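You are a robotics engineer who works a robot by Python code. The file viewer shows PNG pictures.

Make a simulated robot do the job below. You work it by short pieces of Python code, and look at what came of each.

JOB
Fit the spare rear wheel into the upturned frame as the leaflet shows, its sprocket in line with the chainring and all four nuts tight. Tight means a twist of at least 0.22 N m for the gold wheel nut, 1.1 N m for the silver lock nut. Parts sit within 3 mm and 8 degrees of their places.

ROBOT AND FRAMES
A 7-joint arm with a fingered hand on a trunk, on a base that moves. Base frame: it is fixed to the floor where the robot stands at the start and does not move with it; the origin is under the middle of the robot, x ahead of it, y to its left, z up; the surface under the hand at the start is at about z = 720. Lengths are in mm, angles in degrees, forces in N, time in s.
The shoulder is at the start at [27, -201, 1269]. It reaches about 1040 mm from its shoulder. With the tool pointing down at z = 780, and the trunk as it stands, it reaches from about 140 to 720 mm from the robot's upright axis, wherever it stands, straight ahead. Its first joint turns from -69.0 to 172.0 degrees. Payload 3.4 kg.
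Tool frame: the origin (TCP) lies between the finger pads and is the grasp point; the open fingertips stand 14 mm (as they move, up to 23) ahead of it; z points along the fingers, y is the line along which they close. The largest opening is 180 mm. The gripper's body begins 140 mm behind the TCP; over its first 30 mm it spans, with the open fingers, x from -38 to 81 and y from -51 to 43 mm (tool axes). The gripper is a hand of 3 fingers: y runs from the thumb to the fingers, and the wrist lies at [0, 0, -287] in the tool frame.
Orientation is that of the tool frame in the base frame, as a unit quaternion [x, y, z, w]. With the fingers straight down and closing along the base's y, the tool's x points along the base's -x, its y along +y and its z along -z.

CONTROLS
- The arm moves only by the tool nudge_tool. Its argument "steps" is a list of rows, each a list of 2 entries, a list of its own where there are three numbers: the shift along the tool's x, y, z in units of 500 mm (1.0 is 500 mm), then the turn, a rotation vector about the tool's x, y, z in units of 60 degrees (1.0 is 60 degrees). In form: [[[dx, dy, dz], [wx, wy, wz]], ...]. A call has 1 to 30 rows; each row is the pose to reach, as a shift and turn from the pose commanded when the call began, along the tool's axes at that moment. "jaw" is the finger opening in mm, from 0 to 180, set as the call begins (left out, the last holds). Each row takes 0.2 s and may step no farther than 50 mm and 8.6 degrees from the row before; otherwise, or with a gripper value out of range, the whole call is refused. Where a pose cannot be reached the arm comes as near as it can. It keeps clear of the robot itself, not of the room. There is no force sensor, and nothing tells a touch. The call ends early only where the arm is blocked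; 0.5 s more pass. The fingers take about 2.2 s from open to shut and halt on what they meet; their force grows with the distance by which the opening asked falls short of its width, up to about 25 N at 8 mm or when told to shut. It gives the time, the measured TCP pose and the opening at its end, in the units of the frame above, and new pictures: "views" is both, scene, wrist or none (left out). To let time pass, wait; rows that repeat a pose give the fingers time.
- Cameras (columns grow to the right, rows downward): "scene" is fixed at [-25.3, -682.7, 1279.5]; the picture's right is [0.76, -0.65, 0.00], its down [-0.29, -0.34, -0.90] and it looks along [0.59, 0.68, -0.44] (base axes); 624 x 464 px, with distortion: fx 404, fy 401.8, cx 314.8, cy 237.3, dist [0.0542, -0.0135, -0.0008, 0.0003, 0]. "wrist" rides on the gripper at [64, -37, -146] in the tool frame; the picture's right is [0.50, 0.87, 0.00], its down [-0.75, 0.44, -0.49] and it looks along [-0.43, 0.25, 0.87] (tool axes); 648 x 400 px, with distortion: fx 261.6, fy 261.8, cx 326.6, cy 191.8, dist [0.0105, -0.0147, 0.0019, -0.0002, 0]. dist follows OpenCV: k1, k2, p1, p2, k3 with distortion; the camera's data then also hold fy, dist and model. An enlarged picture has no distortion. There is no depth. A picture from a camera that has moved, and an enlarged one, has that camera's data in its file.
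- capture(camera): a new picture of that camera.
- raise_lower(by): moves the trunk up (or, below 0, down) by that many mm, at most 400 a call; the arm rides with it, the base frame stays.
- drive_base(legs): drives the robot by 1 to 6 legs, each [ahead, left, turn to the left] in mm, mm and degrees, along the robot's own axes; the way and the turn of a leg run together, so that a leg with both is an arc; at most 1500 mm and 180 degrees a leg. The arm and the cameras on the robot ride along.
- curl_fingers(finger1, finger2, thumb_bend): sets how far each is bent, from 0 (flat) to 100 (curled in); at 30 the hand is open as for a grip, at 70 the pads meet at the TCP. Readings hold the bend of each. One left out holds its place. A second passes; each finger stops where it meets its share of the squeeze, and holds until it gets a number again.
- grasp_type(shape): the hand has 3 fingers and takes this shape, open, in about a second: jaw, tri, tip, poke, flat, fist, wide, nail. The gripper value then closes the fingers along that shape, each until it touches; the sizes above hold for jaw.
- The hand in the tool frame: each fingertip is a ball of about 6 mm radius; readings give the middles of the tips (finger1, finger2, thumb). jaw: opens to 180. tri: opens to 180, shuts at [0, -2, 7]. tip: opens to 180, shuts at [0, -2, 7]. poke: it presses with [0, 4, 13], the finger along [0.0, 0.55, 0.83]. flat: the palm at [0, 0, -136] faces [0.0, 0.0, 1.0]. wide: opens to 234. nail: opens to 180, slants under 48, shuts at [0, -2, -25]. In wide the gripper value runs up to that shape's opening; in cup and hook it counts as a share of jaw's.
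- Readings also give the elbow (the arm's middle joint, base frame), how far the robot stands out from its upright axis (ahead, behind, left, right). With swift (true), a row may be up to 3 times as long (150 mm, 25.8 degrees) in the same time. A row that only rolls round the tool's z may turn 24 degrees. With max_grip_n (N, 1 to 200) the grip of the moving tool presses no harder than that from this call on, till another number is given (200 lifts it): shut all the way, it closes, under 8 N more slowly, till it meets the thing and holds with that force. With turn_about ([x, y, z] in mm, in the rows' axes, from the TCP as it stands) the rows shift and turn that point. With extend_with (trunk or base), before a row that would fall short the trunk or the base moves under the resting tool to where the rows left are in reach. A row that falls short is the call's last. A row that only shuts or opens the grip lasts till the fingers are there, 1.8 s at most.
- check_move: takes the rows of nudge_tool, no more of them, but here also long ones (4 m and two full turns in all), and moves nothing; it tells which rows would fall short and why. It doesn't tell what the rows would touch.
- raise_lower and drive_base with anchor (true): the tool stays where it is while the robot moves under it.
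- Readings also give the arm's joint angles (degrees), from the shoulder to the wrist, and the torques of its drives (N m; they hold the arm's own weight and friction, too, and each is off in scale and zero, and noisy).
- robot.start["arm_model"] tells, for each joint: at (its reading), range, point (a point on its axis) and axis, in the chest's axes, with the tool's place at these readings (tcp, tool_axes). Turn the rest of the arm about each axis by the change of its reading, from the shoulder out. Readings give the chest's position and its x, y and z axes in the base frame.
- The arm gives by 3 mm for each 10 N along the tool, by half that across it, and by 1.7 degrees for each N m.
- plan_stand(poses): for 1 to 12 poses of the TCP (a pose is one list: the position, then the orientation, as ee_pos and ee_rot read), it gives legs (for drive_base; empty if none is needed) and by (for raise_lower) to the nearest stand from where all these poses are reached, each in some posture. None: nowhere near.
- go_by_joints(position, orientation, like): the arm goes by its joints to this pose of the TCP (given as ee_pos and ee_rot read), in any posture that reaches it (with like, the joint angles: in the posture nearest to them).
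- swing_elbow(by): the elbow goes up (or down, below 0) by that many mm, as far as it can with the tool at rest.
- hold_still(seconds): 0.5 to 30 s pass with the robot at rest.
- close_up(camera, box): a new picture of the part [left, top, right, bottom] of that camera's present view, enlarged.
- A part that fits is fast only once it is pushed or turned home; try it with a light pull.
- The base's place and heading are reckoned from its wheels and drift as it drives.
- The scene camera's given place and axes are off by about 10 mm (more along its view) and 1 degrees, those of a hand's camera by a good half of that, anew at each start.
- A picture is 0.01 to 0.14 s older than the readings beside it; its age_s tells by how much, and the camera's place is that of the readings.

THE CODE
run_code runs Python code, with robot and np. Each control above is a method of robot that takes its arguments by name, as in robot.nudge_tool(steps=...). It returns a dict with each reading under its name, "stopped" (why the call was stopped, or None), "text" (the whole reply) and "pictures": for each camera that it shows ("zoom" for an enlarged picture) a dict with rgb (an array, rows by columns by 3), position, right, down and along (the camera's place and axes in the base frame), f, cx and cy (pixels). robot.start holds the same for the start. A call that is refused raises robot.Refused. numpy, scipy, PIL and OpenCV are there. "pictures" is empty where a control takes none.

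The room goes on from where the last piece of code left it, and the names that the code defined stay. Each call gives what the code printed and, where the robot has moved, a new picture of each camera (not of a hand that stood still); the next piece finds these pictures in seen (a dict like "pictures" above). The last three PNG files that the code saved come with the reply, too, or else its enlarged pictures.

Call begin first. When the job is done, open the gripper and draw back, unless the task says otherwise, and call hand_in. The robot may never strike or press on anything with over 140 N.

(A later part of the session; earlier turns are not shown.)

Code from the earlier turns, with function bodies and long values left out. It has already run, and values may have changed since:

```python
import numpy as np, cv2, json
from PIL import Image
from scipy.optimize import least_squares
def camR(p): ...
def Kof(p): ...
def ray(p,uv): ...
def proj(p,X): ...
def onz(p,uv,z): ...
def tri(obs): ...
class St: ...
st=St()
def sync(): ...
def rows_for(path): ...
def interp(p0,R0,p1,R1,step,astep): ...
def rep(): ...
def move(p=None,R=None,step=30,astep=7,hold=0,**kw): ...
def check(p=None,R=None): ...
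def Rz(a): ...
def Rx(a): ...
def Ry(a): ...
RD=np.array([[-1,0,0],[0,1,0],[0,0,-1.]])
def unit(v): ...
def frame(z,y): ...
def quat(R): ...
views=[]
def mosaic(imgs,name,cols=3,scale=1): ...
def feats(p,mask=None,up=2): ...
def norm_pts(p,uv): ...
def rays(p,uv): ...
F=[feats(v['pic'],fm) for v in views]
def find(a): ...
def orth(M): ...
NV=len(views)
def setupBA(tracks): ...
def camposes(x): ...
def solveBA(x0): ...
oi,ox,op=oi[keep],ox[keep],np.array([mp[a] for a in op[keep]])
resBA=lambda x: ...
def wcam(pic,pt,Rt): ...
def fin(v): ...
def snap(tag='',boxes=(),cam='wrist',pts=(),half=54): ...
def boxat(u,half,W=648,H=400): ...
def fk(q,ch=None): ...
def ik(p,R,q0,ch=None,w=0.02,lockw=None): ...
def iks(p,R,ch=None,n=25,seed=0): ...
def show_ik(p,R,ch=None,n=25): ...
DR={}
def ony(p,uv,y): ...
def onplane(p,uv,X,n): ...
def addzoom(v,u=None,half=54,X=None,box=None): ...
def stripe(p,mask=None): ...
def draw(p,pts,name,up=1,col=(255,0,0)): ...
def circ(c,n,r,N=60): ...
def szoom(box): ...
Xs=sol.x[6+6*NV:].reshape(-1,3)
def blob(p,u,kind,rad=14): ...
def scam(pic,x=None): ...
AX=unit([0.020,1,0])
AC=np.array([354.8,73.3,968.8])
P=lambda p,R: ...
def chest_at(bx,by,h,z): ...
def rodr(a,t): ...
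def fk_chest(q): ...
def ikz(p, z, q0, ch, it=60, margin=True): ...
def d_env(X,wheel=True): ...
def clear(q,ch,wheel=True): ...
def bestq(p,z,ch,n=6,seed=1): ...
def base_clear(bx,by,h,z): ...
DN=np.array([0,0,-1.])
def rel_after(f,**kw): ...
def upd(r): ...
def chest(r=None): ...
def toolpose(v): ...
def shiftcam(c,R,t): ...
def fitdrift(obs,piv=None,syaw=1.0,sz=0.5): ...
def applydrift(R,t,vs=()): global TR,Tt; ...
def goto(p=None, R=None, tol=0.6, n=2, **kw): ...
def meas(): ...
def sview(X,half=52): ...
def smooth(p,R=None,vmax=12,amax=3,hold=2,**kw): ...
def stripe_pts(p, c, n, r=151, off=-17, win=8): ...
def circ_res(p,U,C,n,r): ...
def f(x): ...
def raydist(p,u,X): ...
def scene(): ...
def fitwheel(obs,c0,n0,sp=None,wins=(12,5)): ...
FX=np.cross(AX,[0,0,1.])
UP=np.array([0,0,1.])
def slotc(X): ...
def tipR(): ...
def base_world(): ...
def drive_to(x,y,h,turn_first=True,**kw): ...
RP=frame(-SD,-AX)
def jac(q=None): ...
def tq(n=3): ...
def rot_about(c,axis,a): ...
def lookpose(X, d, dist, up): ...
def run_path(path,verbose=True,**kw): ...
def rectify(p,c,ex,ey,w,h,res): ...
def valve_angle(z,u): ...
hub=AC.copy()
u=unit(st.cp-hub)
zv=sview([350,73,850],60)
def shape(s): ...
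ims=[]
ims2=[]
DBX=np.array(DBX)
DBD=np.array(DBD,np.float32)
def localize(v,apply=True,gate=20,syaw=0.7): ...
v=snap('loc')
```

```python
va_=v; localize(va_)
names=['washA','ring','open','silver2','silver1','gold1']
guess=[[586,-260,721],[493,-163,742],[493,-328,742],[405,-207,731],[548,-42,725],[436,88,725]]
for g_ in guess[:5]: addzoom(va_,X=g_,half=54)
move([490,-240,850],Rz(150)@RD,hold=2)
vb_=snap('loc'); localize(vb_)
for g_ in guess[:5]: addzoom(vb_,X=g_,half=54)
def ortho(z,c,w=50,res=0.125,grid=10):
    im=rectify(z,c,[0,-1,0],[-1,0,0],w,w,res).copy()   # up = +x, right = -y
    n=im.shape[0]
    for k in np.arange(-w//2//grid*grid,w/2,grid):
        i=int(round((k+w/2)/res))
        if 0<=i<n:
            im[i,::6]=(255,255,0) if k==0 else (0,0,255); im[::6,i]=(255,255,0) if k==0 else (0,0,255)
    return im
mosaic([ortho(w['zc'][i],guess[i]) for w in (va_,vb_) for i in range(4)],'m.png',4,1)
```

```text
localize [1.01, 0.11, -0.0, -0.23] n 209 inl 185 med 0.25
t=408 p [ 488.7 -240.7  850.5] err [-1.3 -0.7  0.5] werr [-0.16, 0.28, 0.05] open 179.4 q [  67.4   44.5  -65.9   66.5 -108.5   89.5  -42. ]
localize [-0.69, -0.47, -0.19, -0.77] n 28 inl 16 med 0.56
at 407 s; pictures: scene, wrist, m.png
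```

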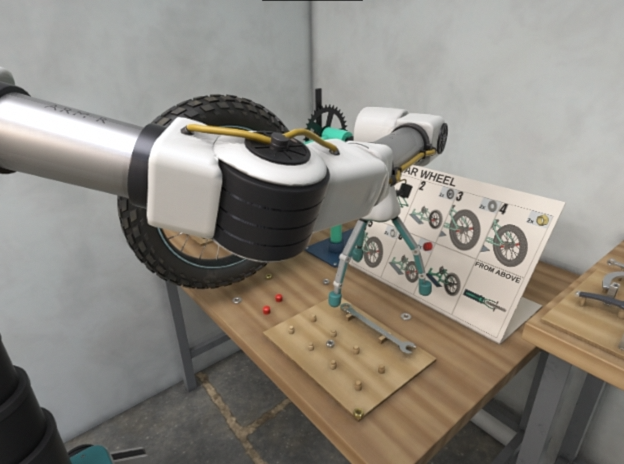

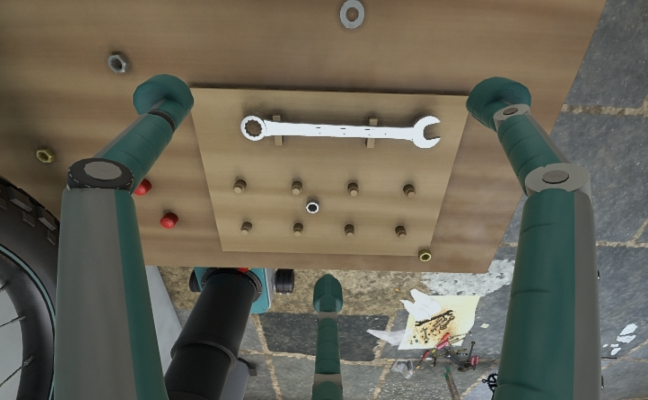

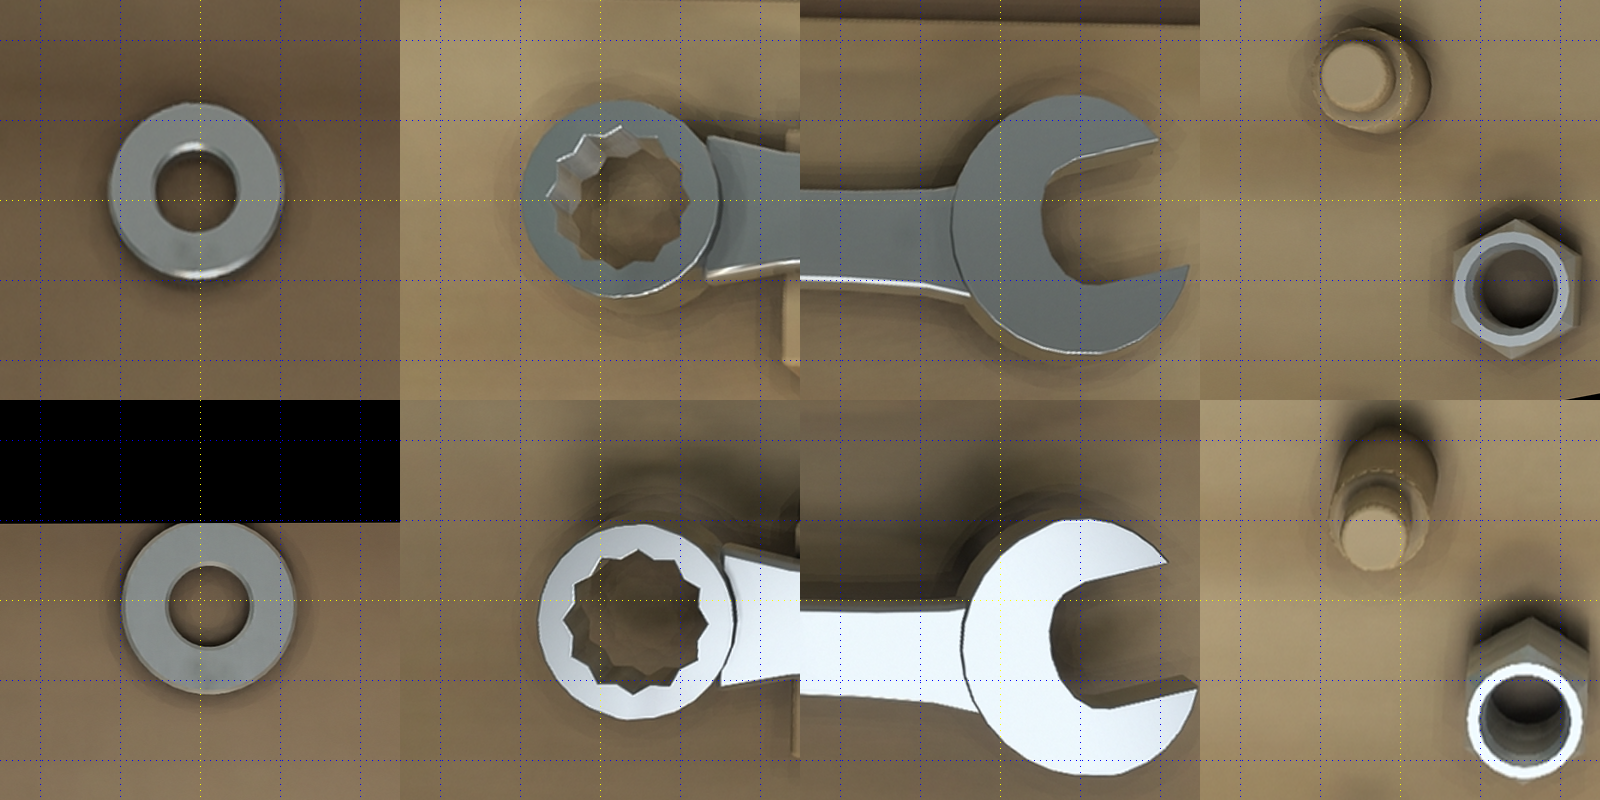

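```python
TZ=719.5
move([480,-250,880],Rz(30)@RD,hold=2)
v=snap('loc'); localize(v)
shape('nail'); move(jaw=36,hold=6,verbose=False)
goto([586,-260,760],Rz(30)@RD)
v=snap('wA',pts=[[586,-260,721]],half=54)
Image.fromarray(ortho(v['zc'][0],[586,-260,721.5],60,0.1)).save('a.png'); print(st.r['fingertips'],st.r['elbow'])
```

```text
t=412 p [ 478.7 -249.   880.6] err [-1.3  1.   0.6] werr [-0.09, 0.33, 0.03] open 179.4 q [  64.5   45.5  -56.9   70.2 -112.3   95.8   77.4]
localize [-0.11, 0.39, 0.09, -0.4] n 209 inl 175 med 0.37
t=422 p [ 587.2 -262.8  759.6] err [ 1.3 -2.3 -0.6] werr [0.08, 0.14, 0.23] open 36.0 q [ 73.5  20.2 -82.4  11.6 -94.8  73.6  50.1]
[[20.5, 11.8, -24.1], [-20.9, 12.5, -25.5], [-0.4, -23.5, -25.7]] [235.8, -230.9, 1155.4]
at 422 s; pictures: scene, wrist, a.png
```

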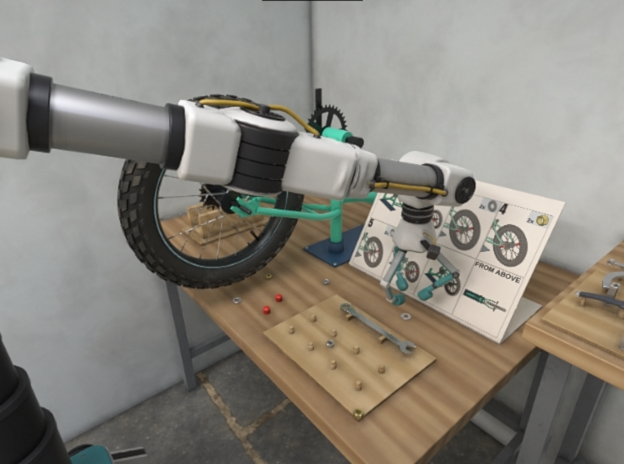

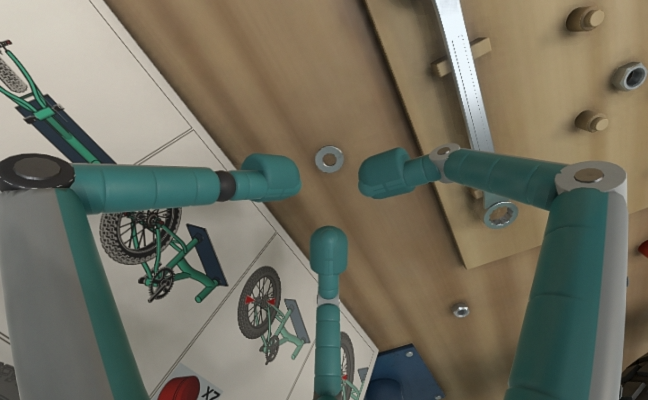

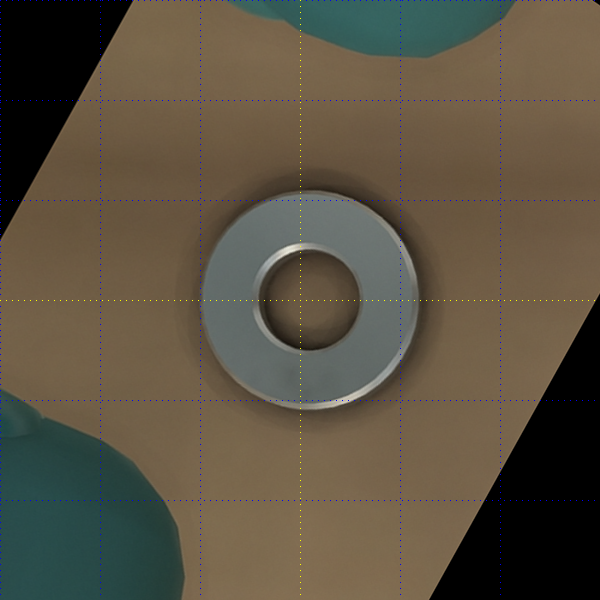

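```python
move(st.cp+[0,0,40],verbose=False)
rel_after(robot.raise_lower,by=-130,anchor=True)
goto([586,-260.8,730],Rz(30)@RD)
def touch_down(d,maxd,step=1.0,Fth=4,verbose=True):
    # move along d until the torque-based force estimate exceeds Fth
    d=unit(d); move(st.cp+d*1.5,hold=1,verbose=False)
    T0=tq(3); g=jac()[:3].T@d; e0=(st.p-st.cp)@d; s=0; out=[]
    while s<maxd:
        move(st.cp+d*step,hold=1,verbose=False); s+=step
        Fp=g@(np.array(st.r['joint torques'])-T0)/(g@g); out.append((round(float(st.p@d),1),round(float(Fp),1)))
        if Fp>Fth or st.fail: break
    if verbose: print(out)
    return Fp
move(st.cp+[0,0,-15],step=8,hold=1)
touch_down(DN,18,1.5,4); rep(); print(st.r['fingertips'])
v=snap('wA',pts=[[586,-260,721]],half=70); zs=sview([586,-260,735],52)
```

```text
None [-145.7, 75.0, -0.6] [-98.7, 70.0, 1135.7] [783.0, 284.0, 271.0, 494.0]
t=427 p [ 584.4 -260.9  801.6] err [0. 0. 0.] werr [0.0, 0.0, 0.0] open 36.0 q [ 92.6  39.1 -85.6  49.4 -94.1  88.1  69.3]
t=429 p [ 585.9 -262.2  729.9] err [ 0.1 -0.8 -1. ] werr [-0.06, 0.22, -0.13] open 36.0 q [ 86.8  37.  -86.   45.3 -94.8  82.1  67.9]
t=430 p [ 586.5 -261.5  713.6] err [ 0.7 -0.1 -2.3] werr [-0.17, 0.19, -0.13] open 36.0 q [ 85.6  36.5 -86.   44.5 -94.9  80.8  67.6]
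[(-711.7, 0.6), (-711.2, 0.5), (-708.8, -0.9), (-707.0, 0.4), (-704.6, 0.4), (-705.0, 0.4), (-703.2, -0.5), (-701.4, 0.5), (-700.5, 2.1), (-700.3, 3.7), (-700.1, 6.9)]
t=439 p [ 587.  -261.9  700.1] err [ 1.2 -0.5  2.2] werr [-0.22, -0.06, -0.02] open 36.2 q [ 84.4  35.9 -86.   43.  -95.1  79.3  66.8]
[[20.5, 11.8, -24.1], [-20.9, 12.5, -25.5], [-0.4, -23.5, -25.7]]
at 439 s; pictures: scene, wrist, 598_zoom.png, 599_zoom.png
```

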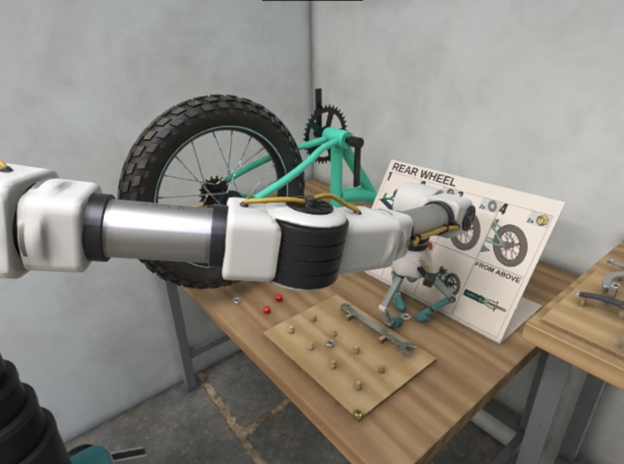

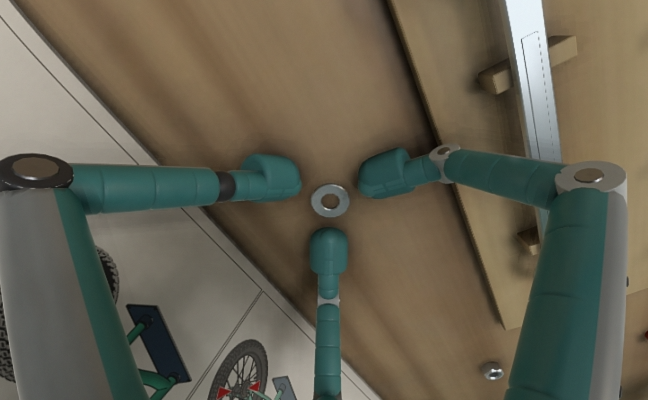

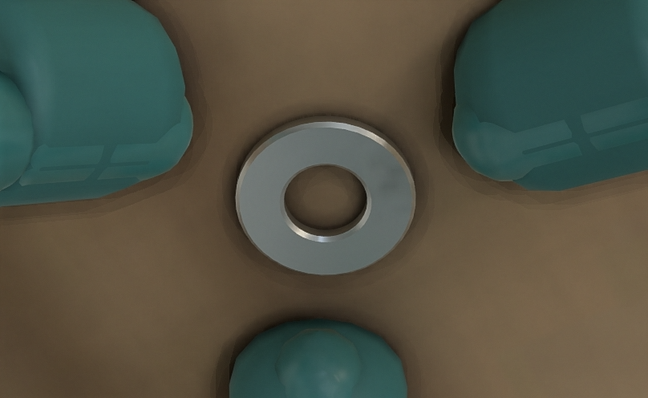

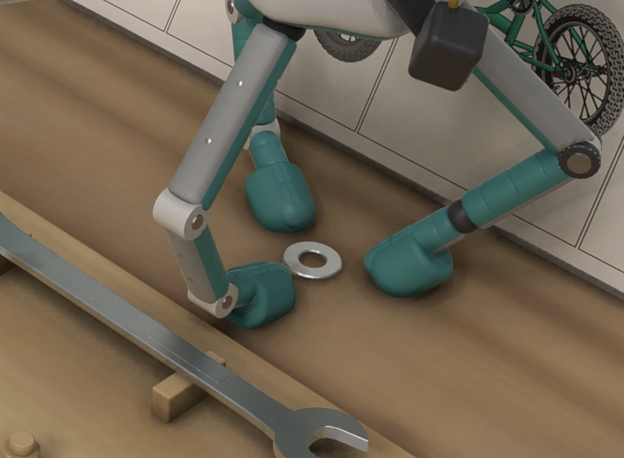

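```python
move(st.cp+[0,0,1.2],hold=1,verbose=False)
move(jaw=0,max_grip_n=5,hold=8); print(st.r['fingertips'],st.r['bend'])
v=snap('wA',boxes=[boxat((328,200),54)]); a=v['zc'][0]['rgb']
move(st.cp+[0,0,32],step=8,hold=2); print(st.r['fingertips'])
v=snap('wA',boxes=[boxat((328,200),54)]); zs=sview([586,-260,750],52)
```

```text
t=442 p [ 584.7 -261.7  699.5] err [-1.1 -0.3  0.4] werr [-0.25, 0.05, -0.13] open 16.5 q [ 84.4  35.9 -86.   43.  -94.9  79.4  66.8]
[[12.8, 7.6, -24.5], [-14.2, 7.4, -24.5], [-0.2, -12.3, -26.8]] [72.0, 72.0, 48.0]
t=444 p [ 584.5 -261.6  730.8] err [-1.3 -0.2 -0.3] werr [-0.25, 0.05, -0.13] open 15.7 q [ 86.8  37.3 -85.8  45.8 -95.   82.1  68.2]
[[12.9, 6.2, -25.5], [-13.0, 7.2, -24.4], [-0.3, -11.5, -25.9]]
at 444 s; pictures: scene, wrist, 604_zoom.png, 607_zoom.png, 608_zoom.png
```

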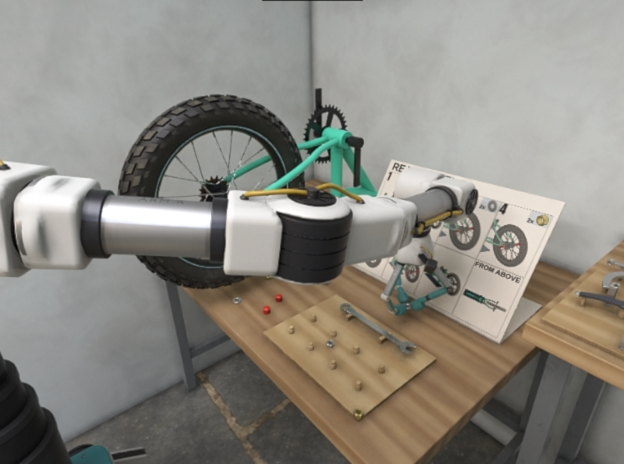

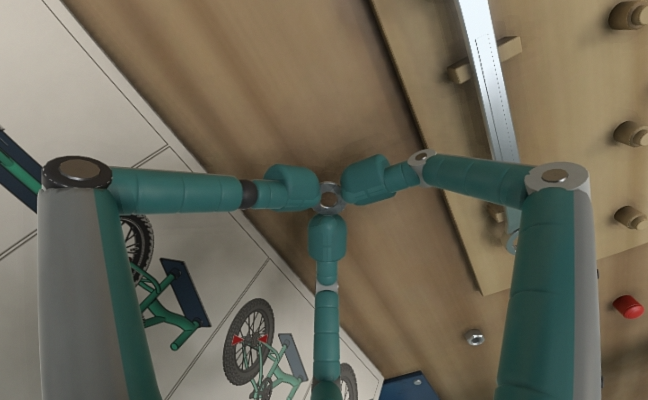

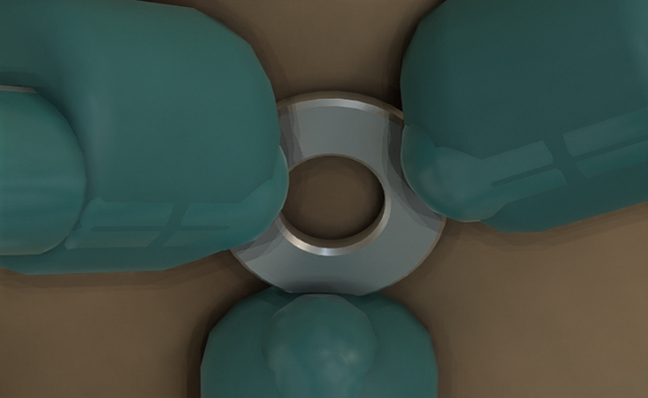

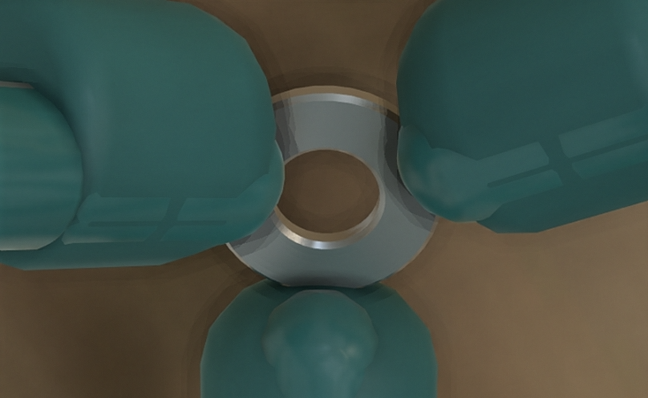

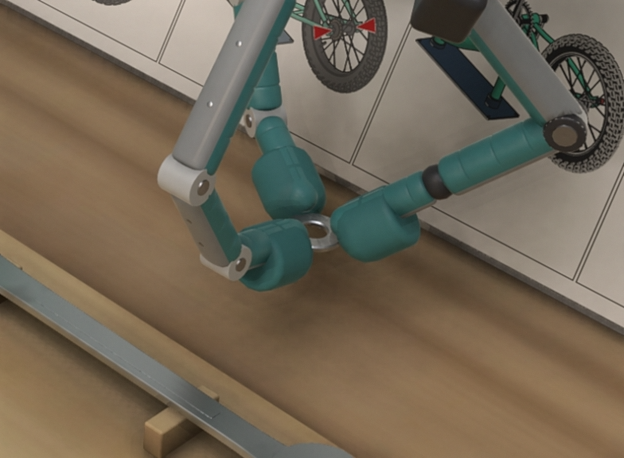

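```python
def tcam(z):
    return wcam(z,np.zeros(3),np.eye(3))
zt=tcam(v['z'][0]); print(onz(zt,(328,199),-21))
pts=np.r_[circ(onz(zt,(328,199),-21),[0,0,1],5.4,40),circ(onz(zt,(328,199),-21),[0,0,1],10.8,60)]
_=draw(zt,pts,'a.png',1.5)
move([480,-250,900],step=25)
def RRoll(a,side=-1):
    # tool pointing along the axle toward the wheel; a = roll about the tool's z; a=0: tool y up
    return frame(-side*AX,[0,0,1])@Rz(a)
def roll_of(R,side=-1):
    M=RRoll(0,side).T@R; return np.degrees(np.arctan2(M[1,0],M[0,0]))
R1=Rx(90)@st.cR; print(roll_of(R1))
R1=RRoll(roll_of(R1))
print(check(AC-AX*190,R1))
move([400,-190,960],Rx(45)@st.cR); print(st.r['elbow'])
move(AC-AX*190,R1,hold=1); print(st.r['elbow'],st.r['text'])
```

```text
[ -0.2   0.6 -21. ]
t=446 p [ 478.1 -249.5  899.6] err [-1.9  0.5 -0.4] werr [-0.25, 0.05, -0.24] open 15.6 q [ 98.3  53.7 -81.9  79.3 -91.7  98.6  85. ]
-30.004961215913603
every row is in reach
fingertips at the last pose, as now bent (base frame): [[331.0, -137.0, 968.0], [353.0, -138.0, 981.0], [351.0, -139.0, 958.0]]
t=448 p [ 399.5 -189.8  960.1] err [-0.5  0.2  0.1] werr [-0.08, 0.04, -0.18] open 16.1 q [ 83.4  72.7 -72.8  88.1 -51.   82.4  72.5]
[52.9, -484.8, 1105.5]
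t=450 p [ 351.7 -117.3  966.6] err [ 0.7 -0.6 -2.2] werr [-0.04, -0.09, -0.33] open 16.1 q [ 53.2  77.5 -71.7 100.   -4.1  67.2  34.6]
[-2.9, -497.0, 1059.2] time_s: 449.9
ee_pos: [346.4, -114.0, 967.9]
ee_rot: [-0.175, 0.685, 0.68, 0.192]
opening: 16.1
shape: nail
bend: [72.0, 72.0, 48.0]
fingertips: [[12.9, 6.2, -25.5], [-12.8, 5.7, -24.9], [-0.2, -12.6, -26.1]]
joint angles: [53.2, 77.5, -71.7, 100.0, -4.1, 67.2, 34.6]
joint torques: [12.78, 9.19, 8.78, -0.77, 0.43, 0.18, 0.29]
elbow: [-2.9, -497.0, 1059.2]
joints allow a turn about the tool's z of: [140.0, -250.0]
trunk travel left (down, up): [-242.0, 300.0]
robot x, y, heading: [-145.6, 75.0, -0.6]
stands out: [543.0, 285.0, 271.0, 647.0]
chest position: [-100.9, 69.5, 1134.5]
chest axes: [[0.9904, -0.0082, -0.138], [0.0091, 0.9999, 0.006], [0.1379, -0.0072, 0.9904]]
at 450 s; pictures: scene, wrist, a.png
```

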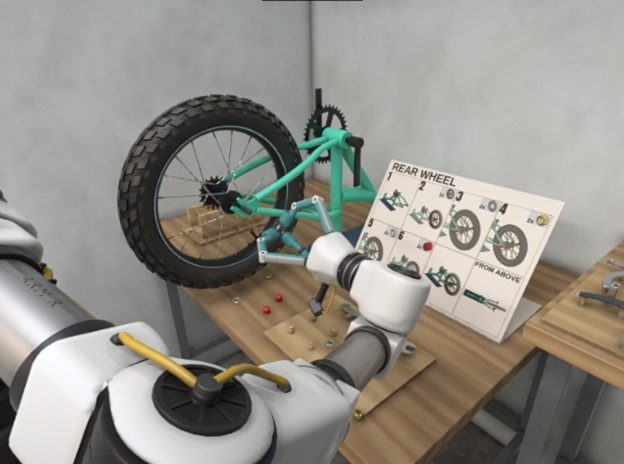

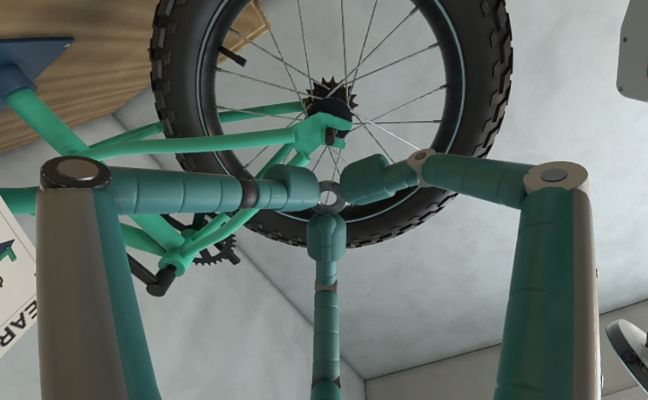

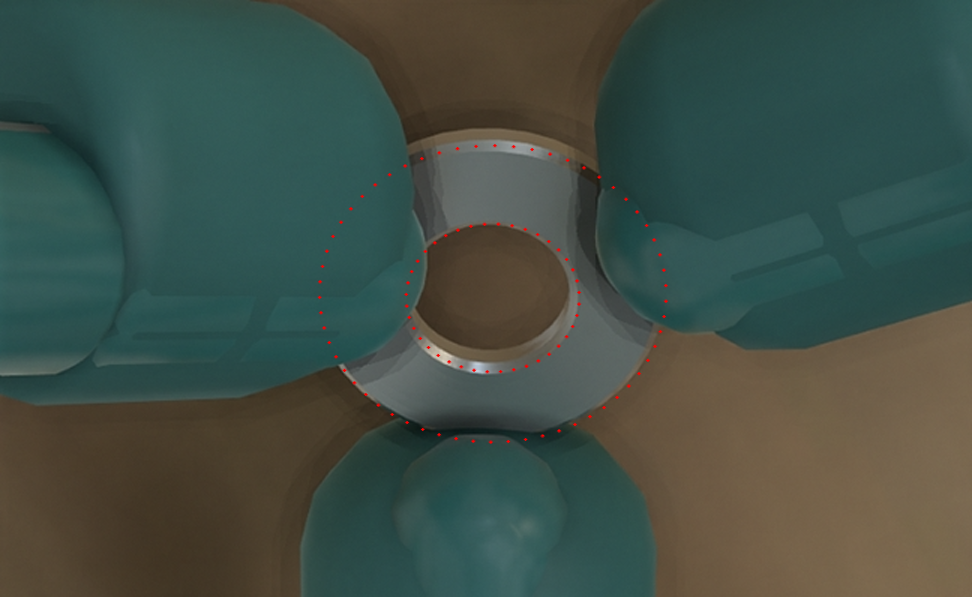

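```python
AXC={-1:AC.copy(),1:AC.copy()}   # per-side axle reference in the present frame
STIP=104.3
def axpt(side,s): return AXC[side]+side*AX*s
def axview(z,side,s,w=40,res=0.08,rs=(4,)):
    ex=FX*(-side)   # as seen from outside
    im=rectify(z,axpt(side,s),ex,-UP,w,w,res).copy(); n=im.shape[0]; c=int(n/2*16)
    for k in np.arange(-w//2//5*5,w/2,5):
        i=int(round((k+w/2)/res))
        if 0<=i<n: im[i,::8]=(255,255,0) if k==0 else (0,120,255); im[::8,i]=(255,255,0) if k==0 else (0,120,255)
    for r in rs:
        for t in np.linspace(0,2*np.pi,36,endpoint=False): cv2.circle(im,(int(c+16*r/res*np.cos(t)),int(c+16*r/res*np.sin(t))),14,(255,0,0),-1,cv2.LINE_AA,4)
    return im
def bright(im,g=0.6): return (255*(im/255.)**g).astype(np.uint8)
goto(axpt(-1,STIP+20-19),R1)
v1=snap('ax',pts=[axpt(-1,STIP)],half=54)
move(R=RRoll(-150),astep=20,hold=2)
v2=snap('ax',pts=[axpt(-1,STIP)],half=54)
move(R=RRoll(90-180),astep=20,hold=2)
mosaic([bright(axview(w['zc'][0],-1,STIP)) for w in (v1,v2)],'a.png',2)
print([slotc(w['tp']) for w in (v1,v2)])
```

```text
t=452 p [350.8 -32.3 967.3] err [-0.8  0.2 -2.3] werr [-0.04, -0.09, -0.33] open 15.2 q [ 53.2  72.  -71.1 107.5  -7.   54.7  37.2]
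t=455 p [350.7 -32.3 967.8] err [-0.9  0.2 -1.8] werr [0.1, 0.33, -0.1] open 15.9 q [ 35.2  65.9 -47.1 104.8 -19.1  57.8 -71.8]
t=456 p [351.7 -30.6 969.5] err [ 0.1  1.9 -0.1] werr [-0.11, 0.12, -0.27] open 15.9 q [ 45.   69.6 -60.7 106.  -12.1  55.9 -18.1]
[array([   0.3,   -1.4, -104.5]), array([   1. ,   -1. , -105.2])]
at 456 s; pictures: scene, wrist, a.png
```

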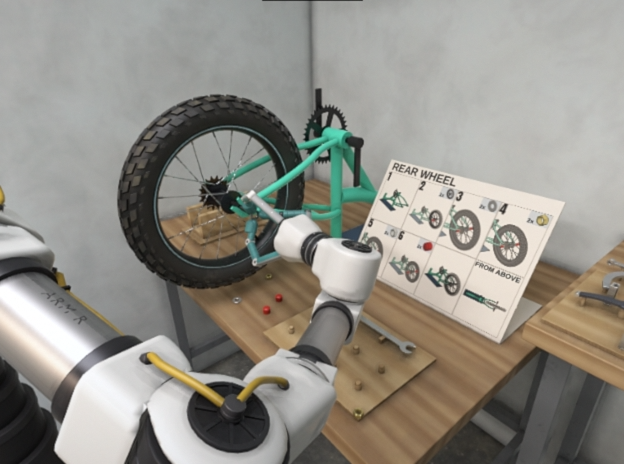

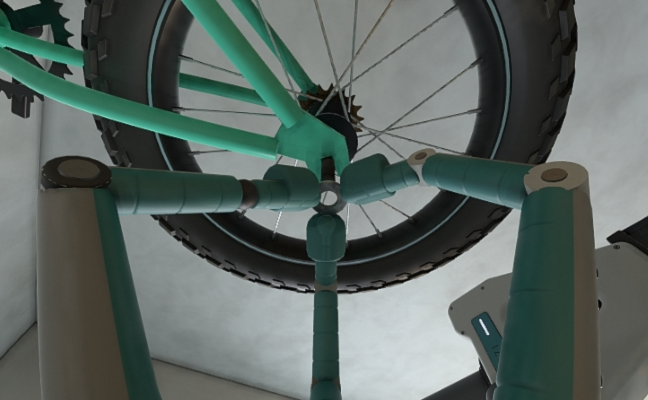

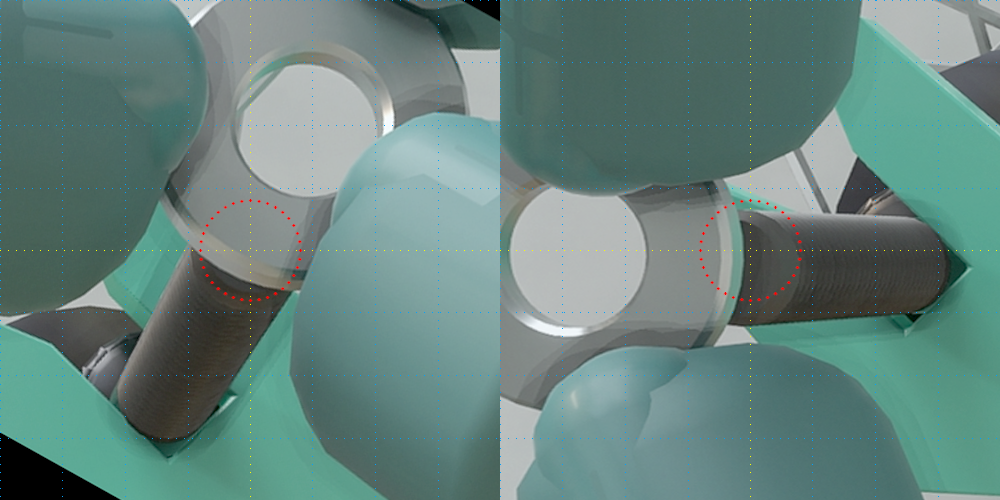

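```python
move(st.cp-AX*18,hold=1,verbose=False)
VS=[]
for a in (-150,-30,90):
    move(R=RRoll(a),astep=20,hold=2,verbose=False); VS.append(snap('ax',pts=[axpt(-1,STIP)],half=54))
mosaic([bright(axview(w['zc'][0],-1,STIP)) for w in VS],'a.png',3)
print([slotc(w['tp']) for w in VS],slotc(st.cp))
```

```text
[array([  -0.1,   -2.5, -123.2]), array([  -0. ,   -0.3, -122.4]), array([   0.6,   -0.5, -122.5])] [   1.3   -0.1 -123.8]
at 462 s; pictures: scene, wrist, a.png
```

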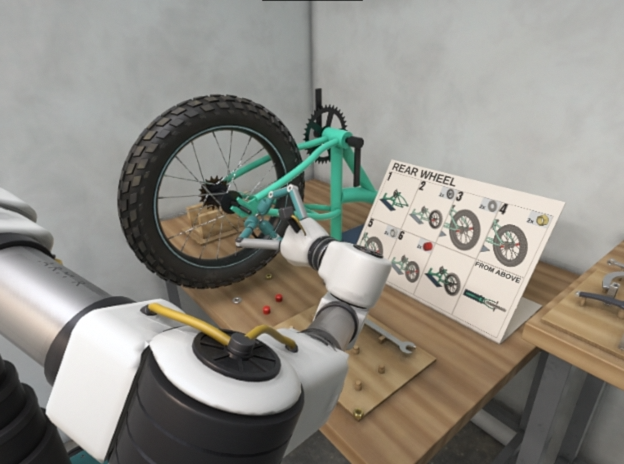

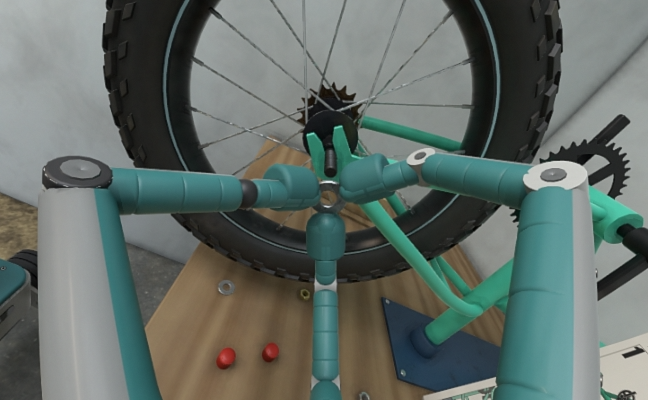

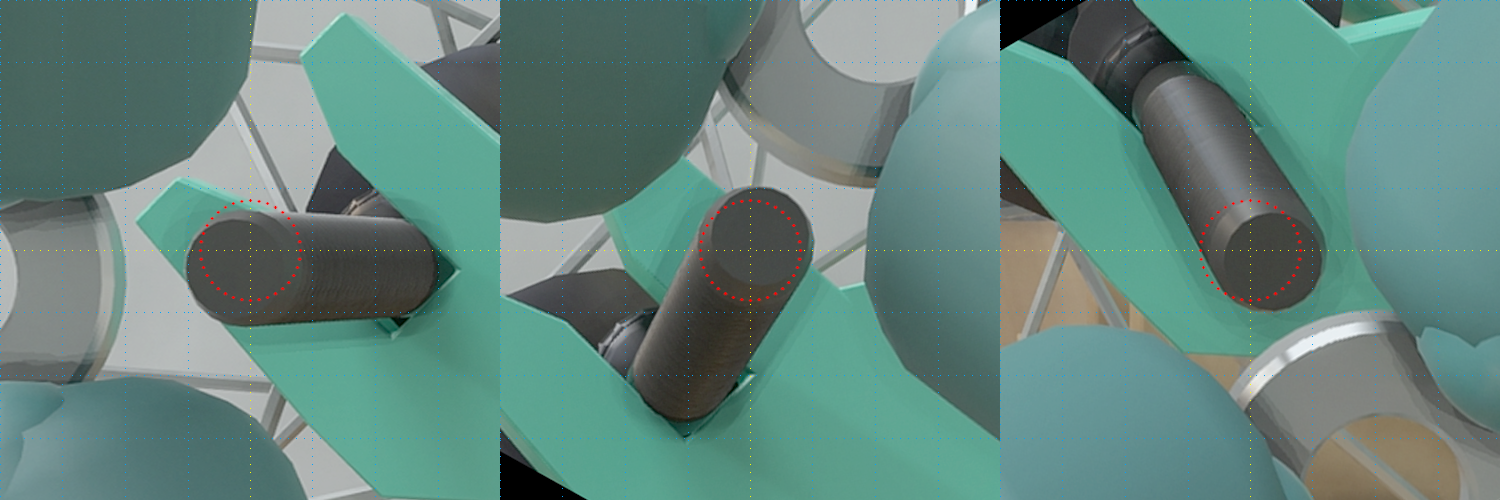

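```python
def axpix(z,side,s,uv,w=40,res=0.08):
    X=axpt(side,s)+FX*(-side)*(uv[0]*res-w/2)-UP*(uv[1]*res-w/2); return proj(z,X)
def triax(vs,uvs,side=-1,s=None,k=0,**kw):
    s=STIP if s is None else s
    return tri([(w['zc'][k],axpix(w['zc'][k],side,s,u,**kw)) for w,u in zip(vs,uvs) if u is not None])
def axc(X): d=np.array(X)-AC; return np.array([d@FX,d@UP,d@AX])
X,e=triax(VS,[(236,268),(260,237),(273,261)]); print('tip',axc(X),e)
X,e=triax(VS,[(459,271),(254,375),(263,128)]); print('slotU',axc(X),e,axc(DR['slotU']))
X,e=triax(VS,[(395,337),(186,437),None]); print('slotL',axc(X),e,axc(DR['slotL']))
Image.fromarray(VS[2]['zc'][0]['rgb']).save('a.png')
zs=sview(axpt(-1,STIP+10),52)
```

```text
tip [   0.5   -0.4 -107.2] [1.0, 0.5, 1.0]
slotU [  7.2  -0.7 -76.2] [1.1, 0.5, 1.0] [  6.    0.3 -73.4]
slotL [  0.7  -7.2 -76.8] [0.8, 0.8] [ -0.3  -5.8 -73.3]
at 462 s; pictures: a.png
```

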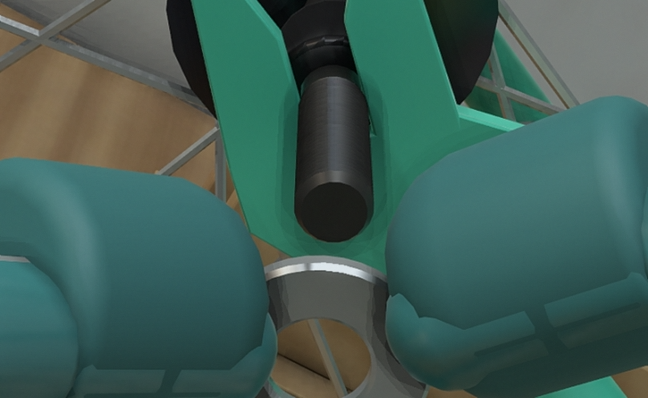

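```python
AXC[-1]=AC+FX*0.5-UP*0.4-AX*2.0
w=VS[2]
tipT=onplane(tcam(w['z'][0]),axpix(w['zc'][0],-1,STIP+2,(273,261)) if False else proj(w['zc'][0],AC+FX*1.85-UP*0.9-AX*104.3),[0,0,(AXC[-1]-AX*STIP-w['tp'])@AX],[0,0,1])
print('tip in tool',tipT)
def tmove(d,**kw): return move(st.cp+st.cR@np.array(d,float),**kw)
gap=tipT[2]+19
tmove([tipT[0]+0.2,tipT[1]-0.6,gap-5],step=8,hold=2)
v=snap('ins',boxes=[boxat((328,190),54)]); print(axc(v['tp']),axc(st.cp))
Image.fromarray(bright(cv2.resize(v['z'][0]['rgb'],None,fx=1.5,fy=1.5,interpolation=cv2.INTER_CUBIC),0.7)).save('a.png')
```

```text
tip in tool [-0.1  2.1 16.2]
t=463 p [354.5 -19.3 969.2] err [ 1.1  1.  -0.5] werr [-0.23, 0.0, -0.27] open 15.3 q [ 70.4  72.4 -91.6 109.4   0.5  52.2 150.7]
[  1.2   0.2 -92.3] [  0.5   0.9 -93.6]
at 463 s; pictures: scene, wrist, a.png
```

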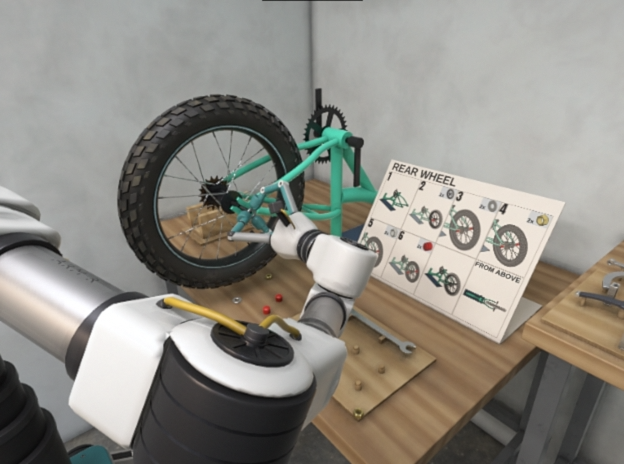

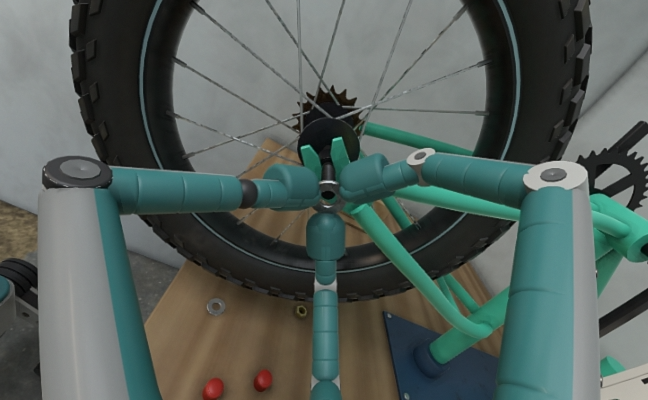

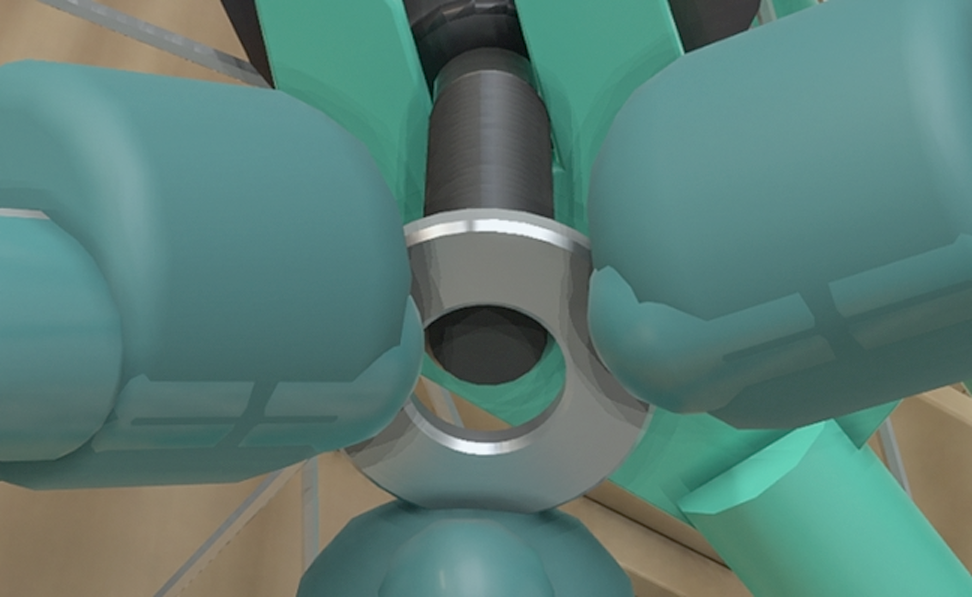

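```python
ims=[]
def peek(u=(328,190),half=36):
    return robot.close_up(camera='wrist',box=[int(round(x)) for x in boxat(u,half)])['pictures']['zoom']
def peekc(u=(328,190),n=360):
    z=robot.close_up(camera='wrist',box=[int(round(x)) for x in boxat(u,54)])['pictures']['zoom']; im=z['rgb']
    return bright(im[199-n//2:199+n//2,324-n//2:324+n//2],0.7)
for k in range(4):
    tmove([0,0,2.5],step=1.25,hold=2,verbose=False); ims.append(peekc()); print(axc(st.p),st.r['joint torques'],st.r['opening'])
mosaic(ims,'a.png',4,1.1)
```

```text
[  1.6   0.4 -89.8] [14.4, 4.84, 8.81, 0.09, 0.12, 0.2, 0.32] 15.3
[  1.8   0.1 -87.3] [14.85, 4.36, 8.81, 0.04, 0.12, 0.19, 0.32] 15.3
[  1.6   0.6 -85.5] [14.39, 4.65, 8.63, -0.02, 0.11, 0.0, 0.33] 15.1
[  2.4  -0.3 -83.2] [14.94, 4.28, 9.02, 0.14, 0.27, 0.2, 0.27] 15.1
at 467 s; pictures: scene, wrist, a.png
```

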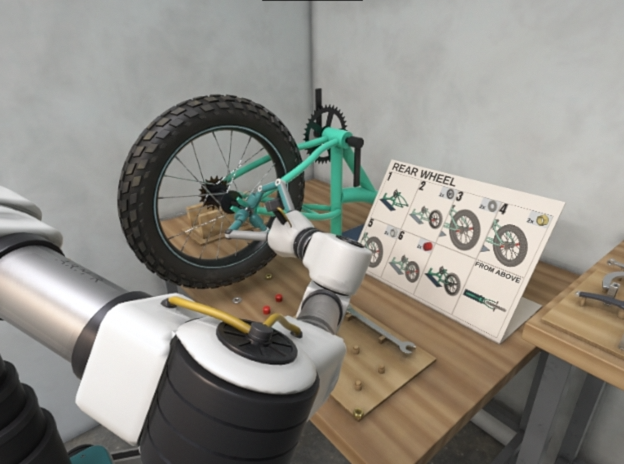

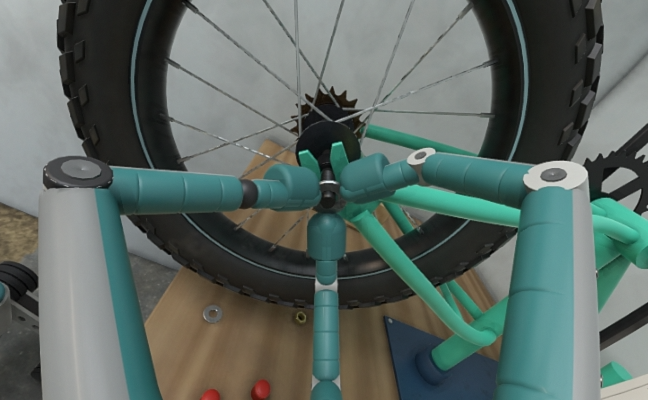

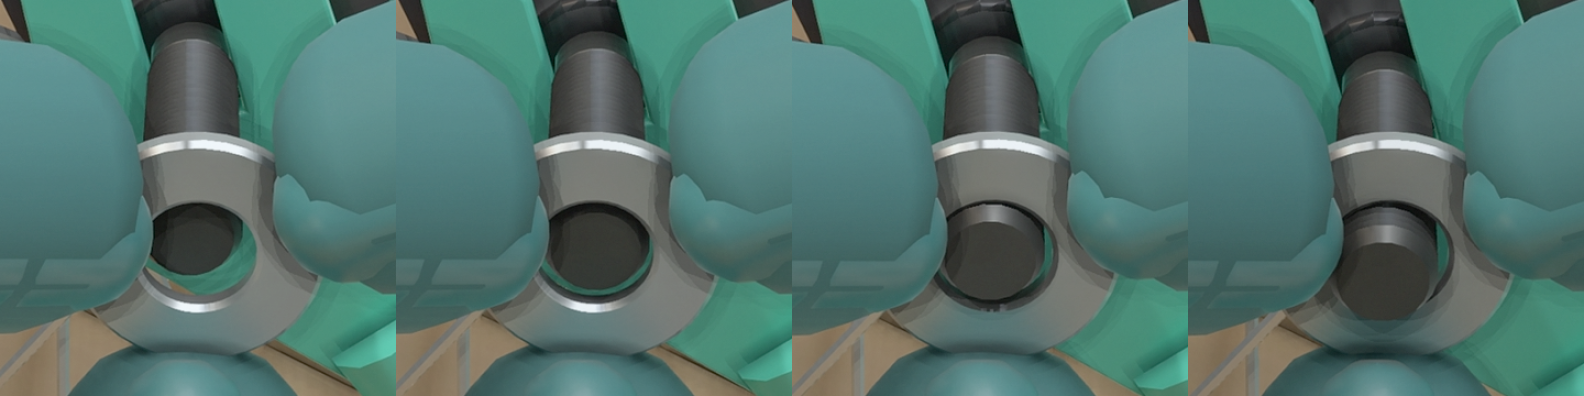

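```python
ims=[]
tmove([0.3,0.4,0],verbose=False)
for k in range(3):
    tmove([0,0,7],step=2,hold=2,verbose=False); ims.append(peekc()); print(axc(st.p),st.r['joint torques'],st.r['opening'])
touch_down(AX,10,1.2,6); print(axc(st.p),axc(st.cp)); ims.append(peekc())
mosaic(ims,'a.png',4,1.1)
```

```text
[  1.   -1.7 -76.8] [14.31, 4.02, 8.73, -0.1, 0.06, 0.05, 0.35] 15.0
[  0.6  -0.  -68.3] [14.87, 4.04, 8.37, 0.07, -0.02, 0.14, 0.37] 15.0
[  2.2   0.3 -62. ] [15.19, 4.22, 9.25, 0.06, 0.36, -0.03, 0.32] 15.3
[(22.2, 0.8), (22.6, 0.8), (23.6, 1.1), (23.8, 3.5), (24.1, 4.9), (24.2, 7.5)]
[  0.3  -0.9 -56.2] [  0.9   1.2 -53.9]
at 476 s; pictures: scene, wrist, a.png
```

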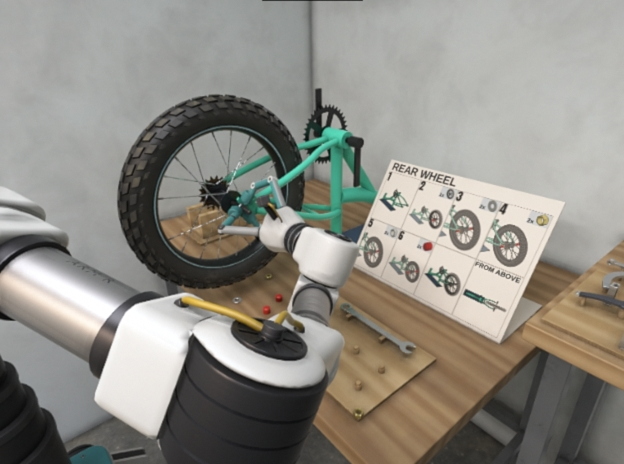

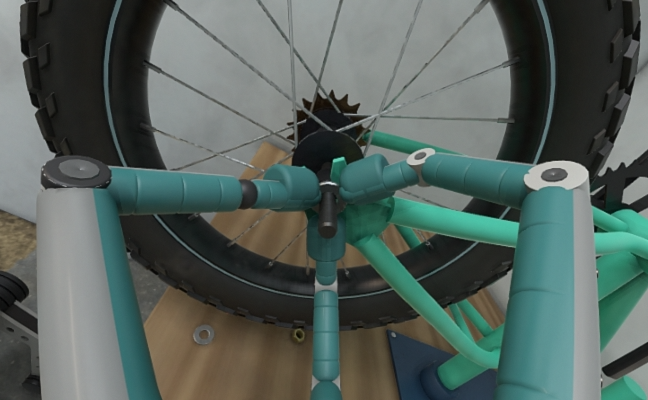

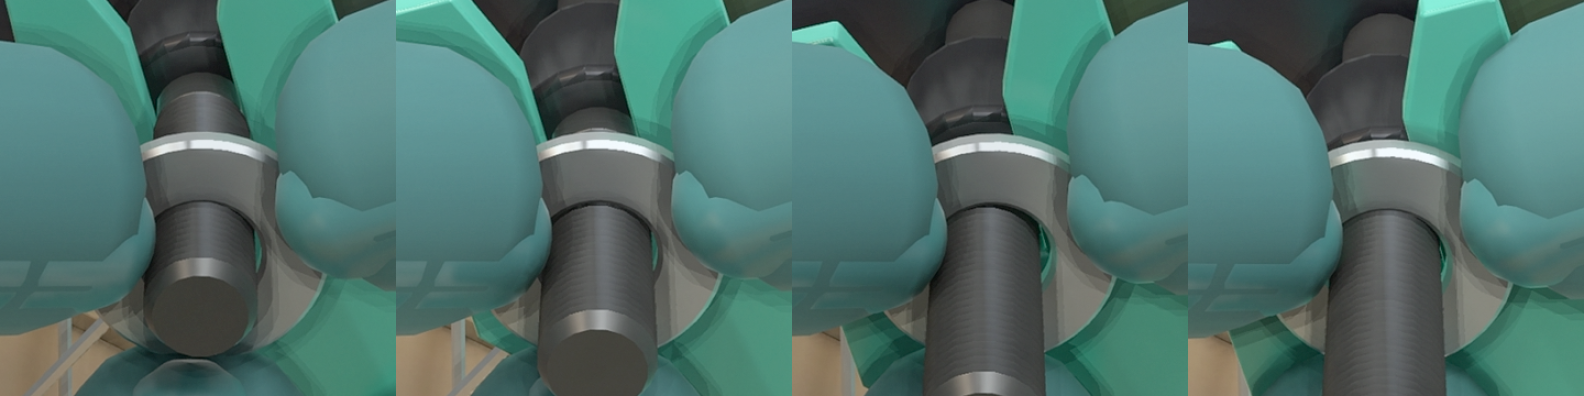

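```python
tmove([0,0,-2],hold=1,verbose=False)
move(jaw=26,hold=6,verbose=False); a=peekc()
tmove([0,0,-12],step=3,hold=1,verbose=False); b=peekc()
tmove([0,0,-60],step=15,hold=2)
v=snap('chk',pts=[axpt(-1,80)],half=54); zs=sview(axpt(-1,85),52)
mosaic([a,b],'a.png',2)
```

```text
t=482 p [353.5 -54.1 968.5] err [ 0.4  0.5 -1.5] werr [-0.23, 0.0, -0.27] open 25.4 q [ 69.6  75.  -90.5 106.7   0.   57.4 151.2]
at 482 s; pictures: scene, wrist, a.png
```

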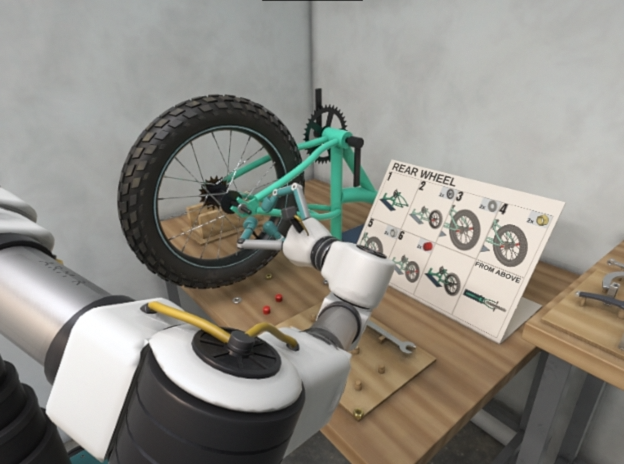

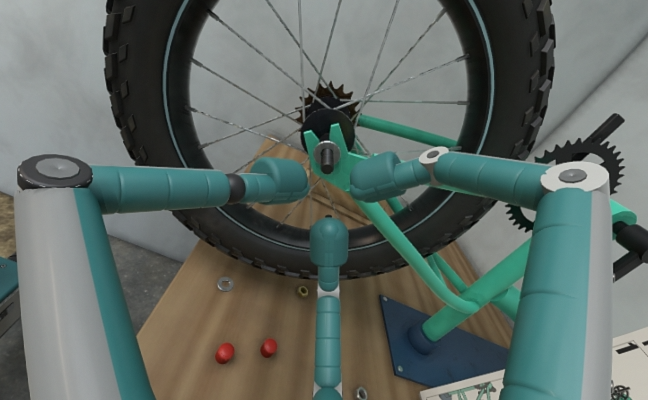

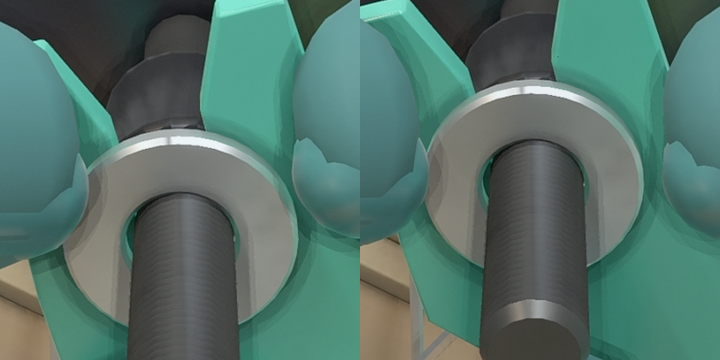

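```python
tmove([0,0,-80],step=25,verbose=False)
shape('poke'); print(st.r['fingertips'])
RT=Rx(38)@RD
move([370,-190,930],RRoll(0),astep=15,verbose=False)
print(check([345,-90,850],RT))
move([345,-110,870],RT)
BALL=np.array([-0.3,6,6.9])
def ball(): return st.p+st.R@BALL
def ball_to(X,R=None,**kw):
    R=st.cR if R is None else R
    return goto(np.array(X)-R@BALL,R,**kw)
ball_to([340,10,765],RT)
print(st.r['elbow'])
v=snap('wB',pts=[[340,46,721]],half=54)
Image.fromarray(ortho(v['zc'][0],[340,46,721.5],60,0.1)).save('a.png')
```

```text
[[11.7, 8.4, -44.3], [-11.1, 6.1, -41.4], [0.1, 6.9, 7.8]]
Traceback (most recent call last):
  File "code89", line 5, in <module>
    move([370,-190,930],RRoll(0),astep=15,verbose=False)
    ~~~~^^^^^^^^^^^^^^^^^^^^^^^^^^^^^^^^^^^^^^^^^^^^^^^^
  File "code5", line 40, in move
    return run_path(path,**kw)
  File "code65", line 10, in run_path
    r=upd(robot.nudge_tool(steps=rows_for(seg),**kw))
          ~~~~~~~~~~~~~~~~^^^^^^^^^^^^^^^^^^^^^^^^^^
Refused: row 1 steps farther than a row can; nothing moved
at 485 s; pictures: scene, wrist
```

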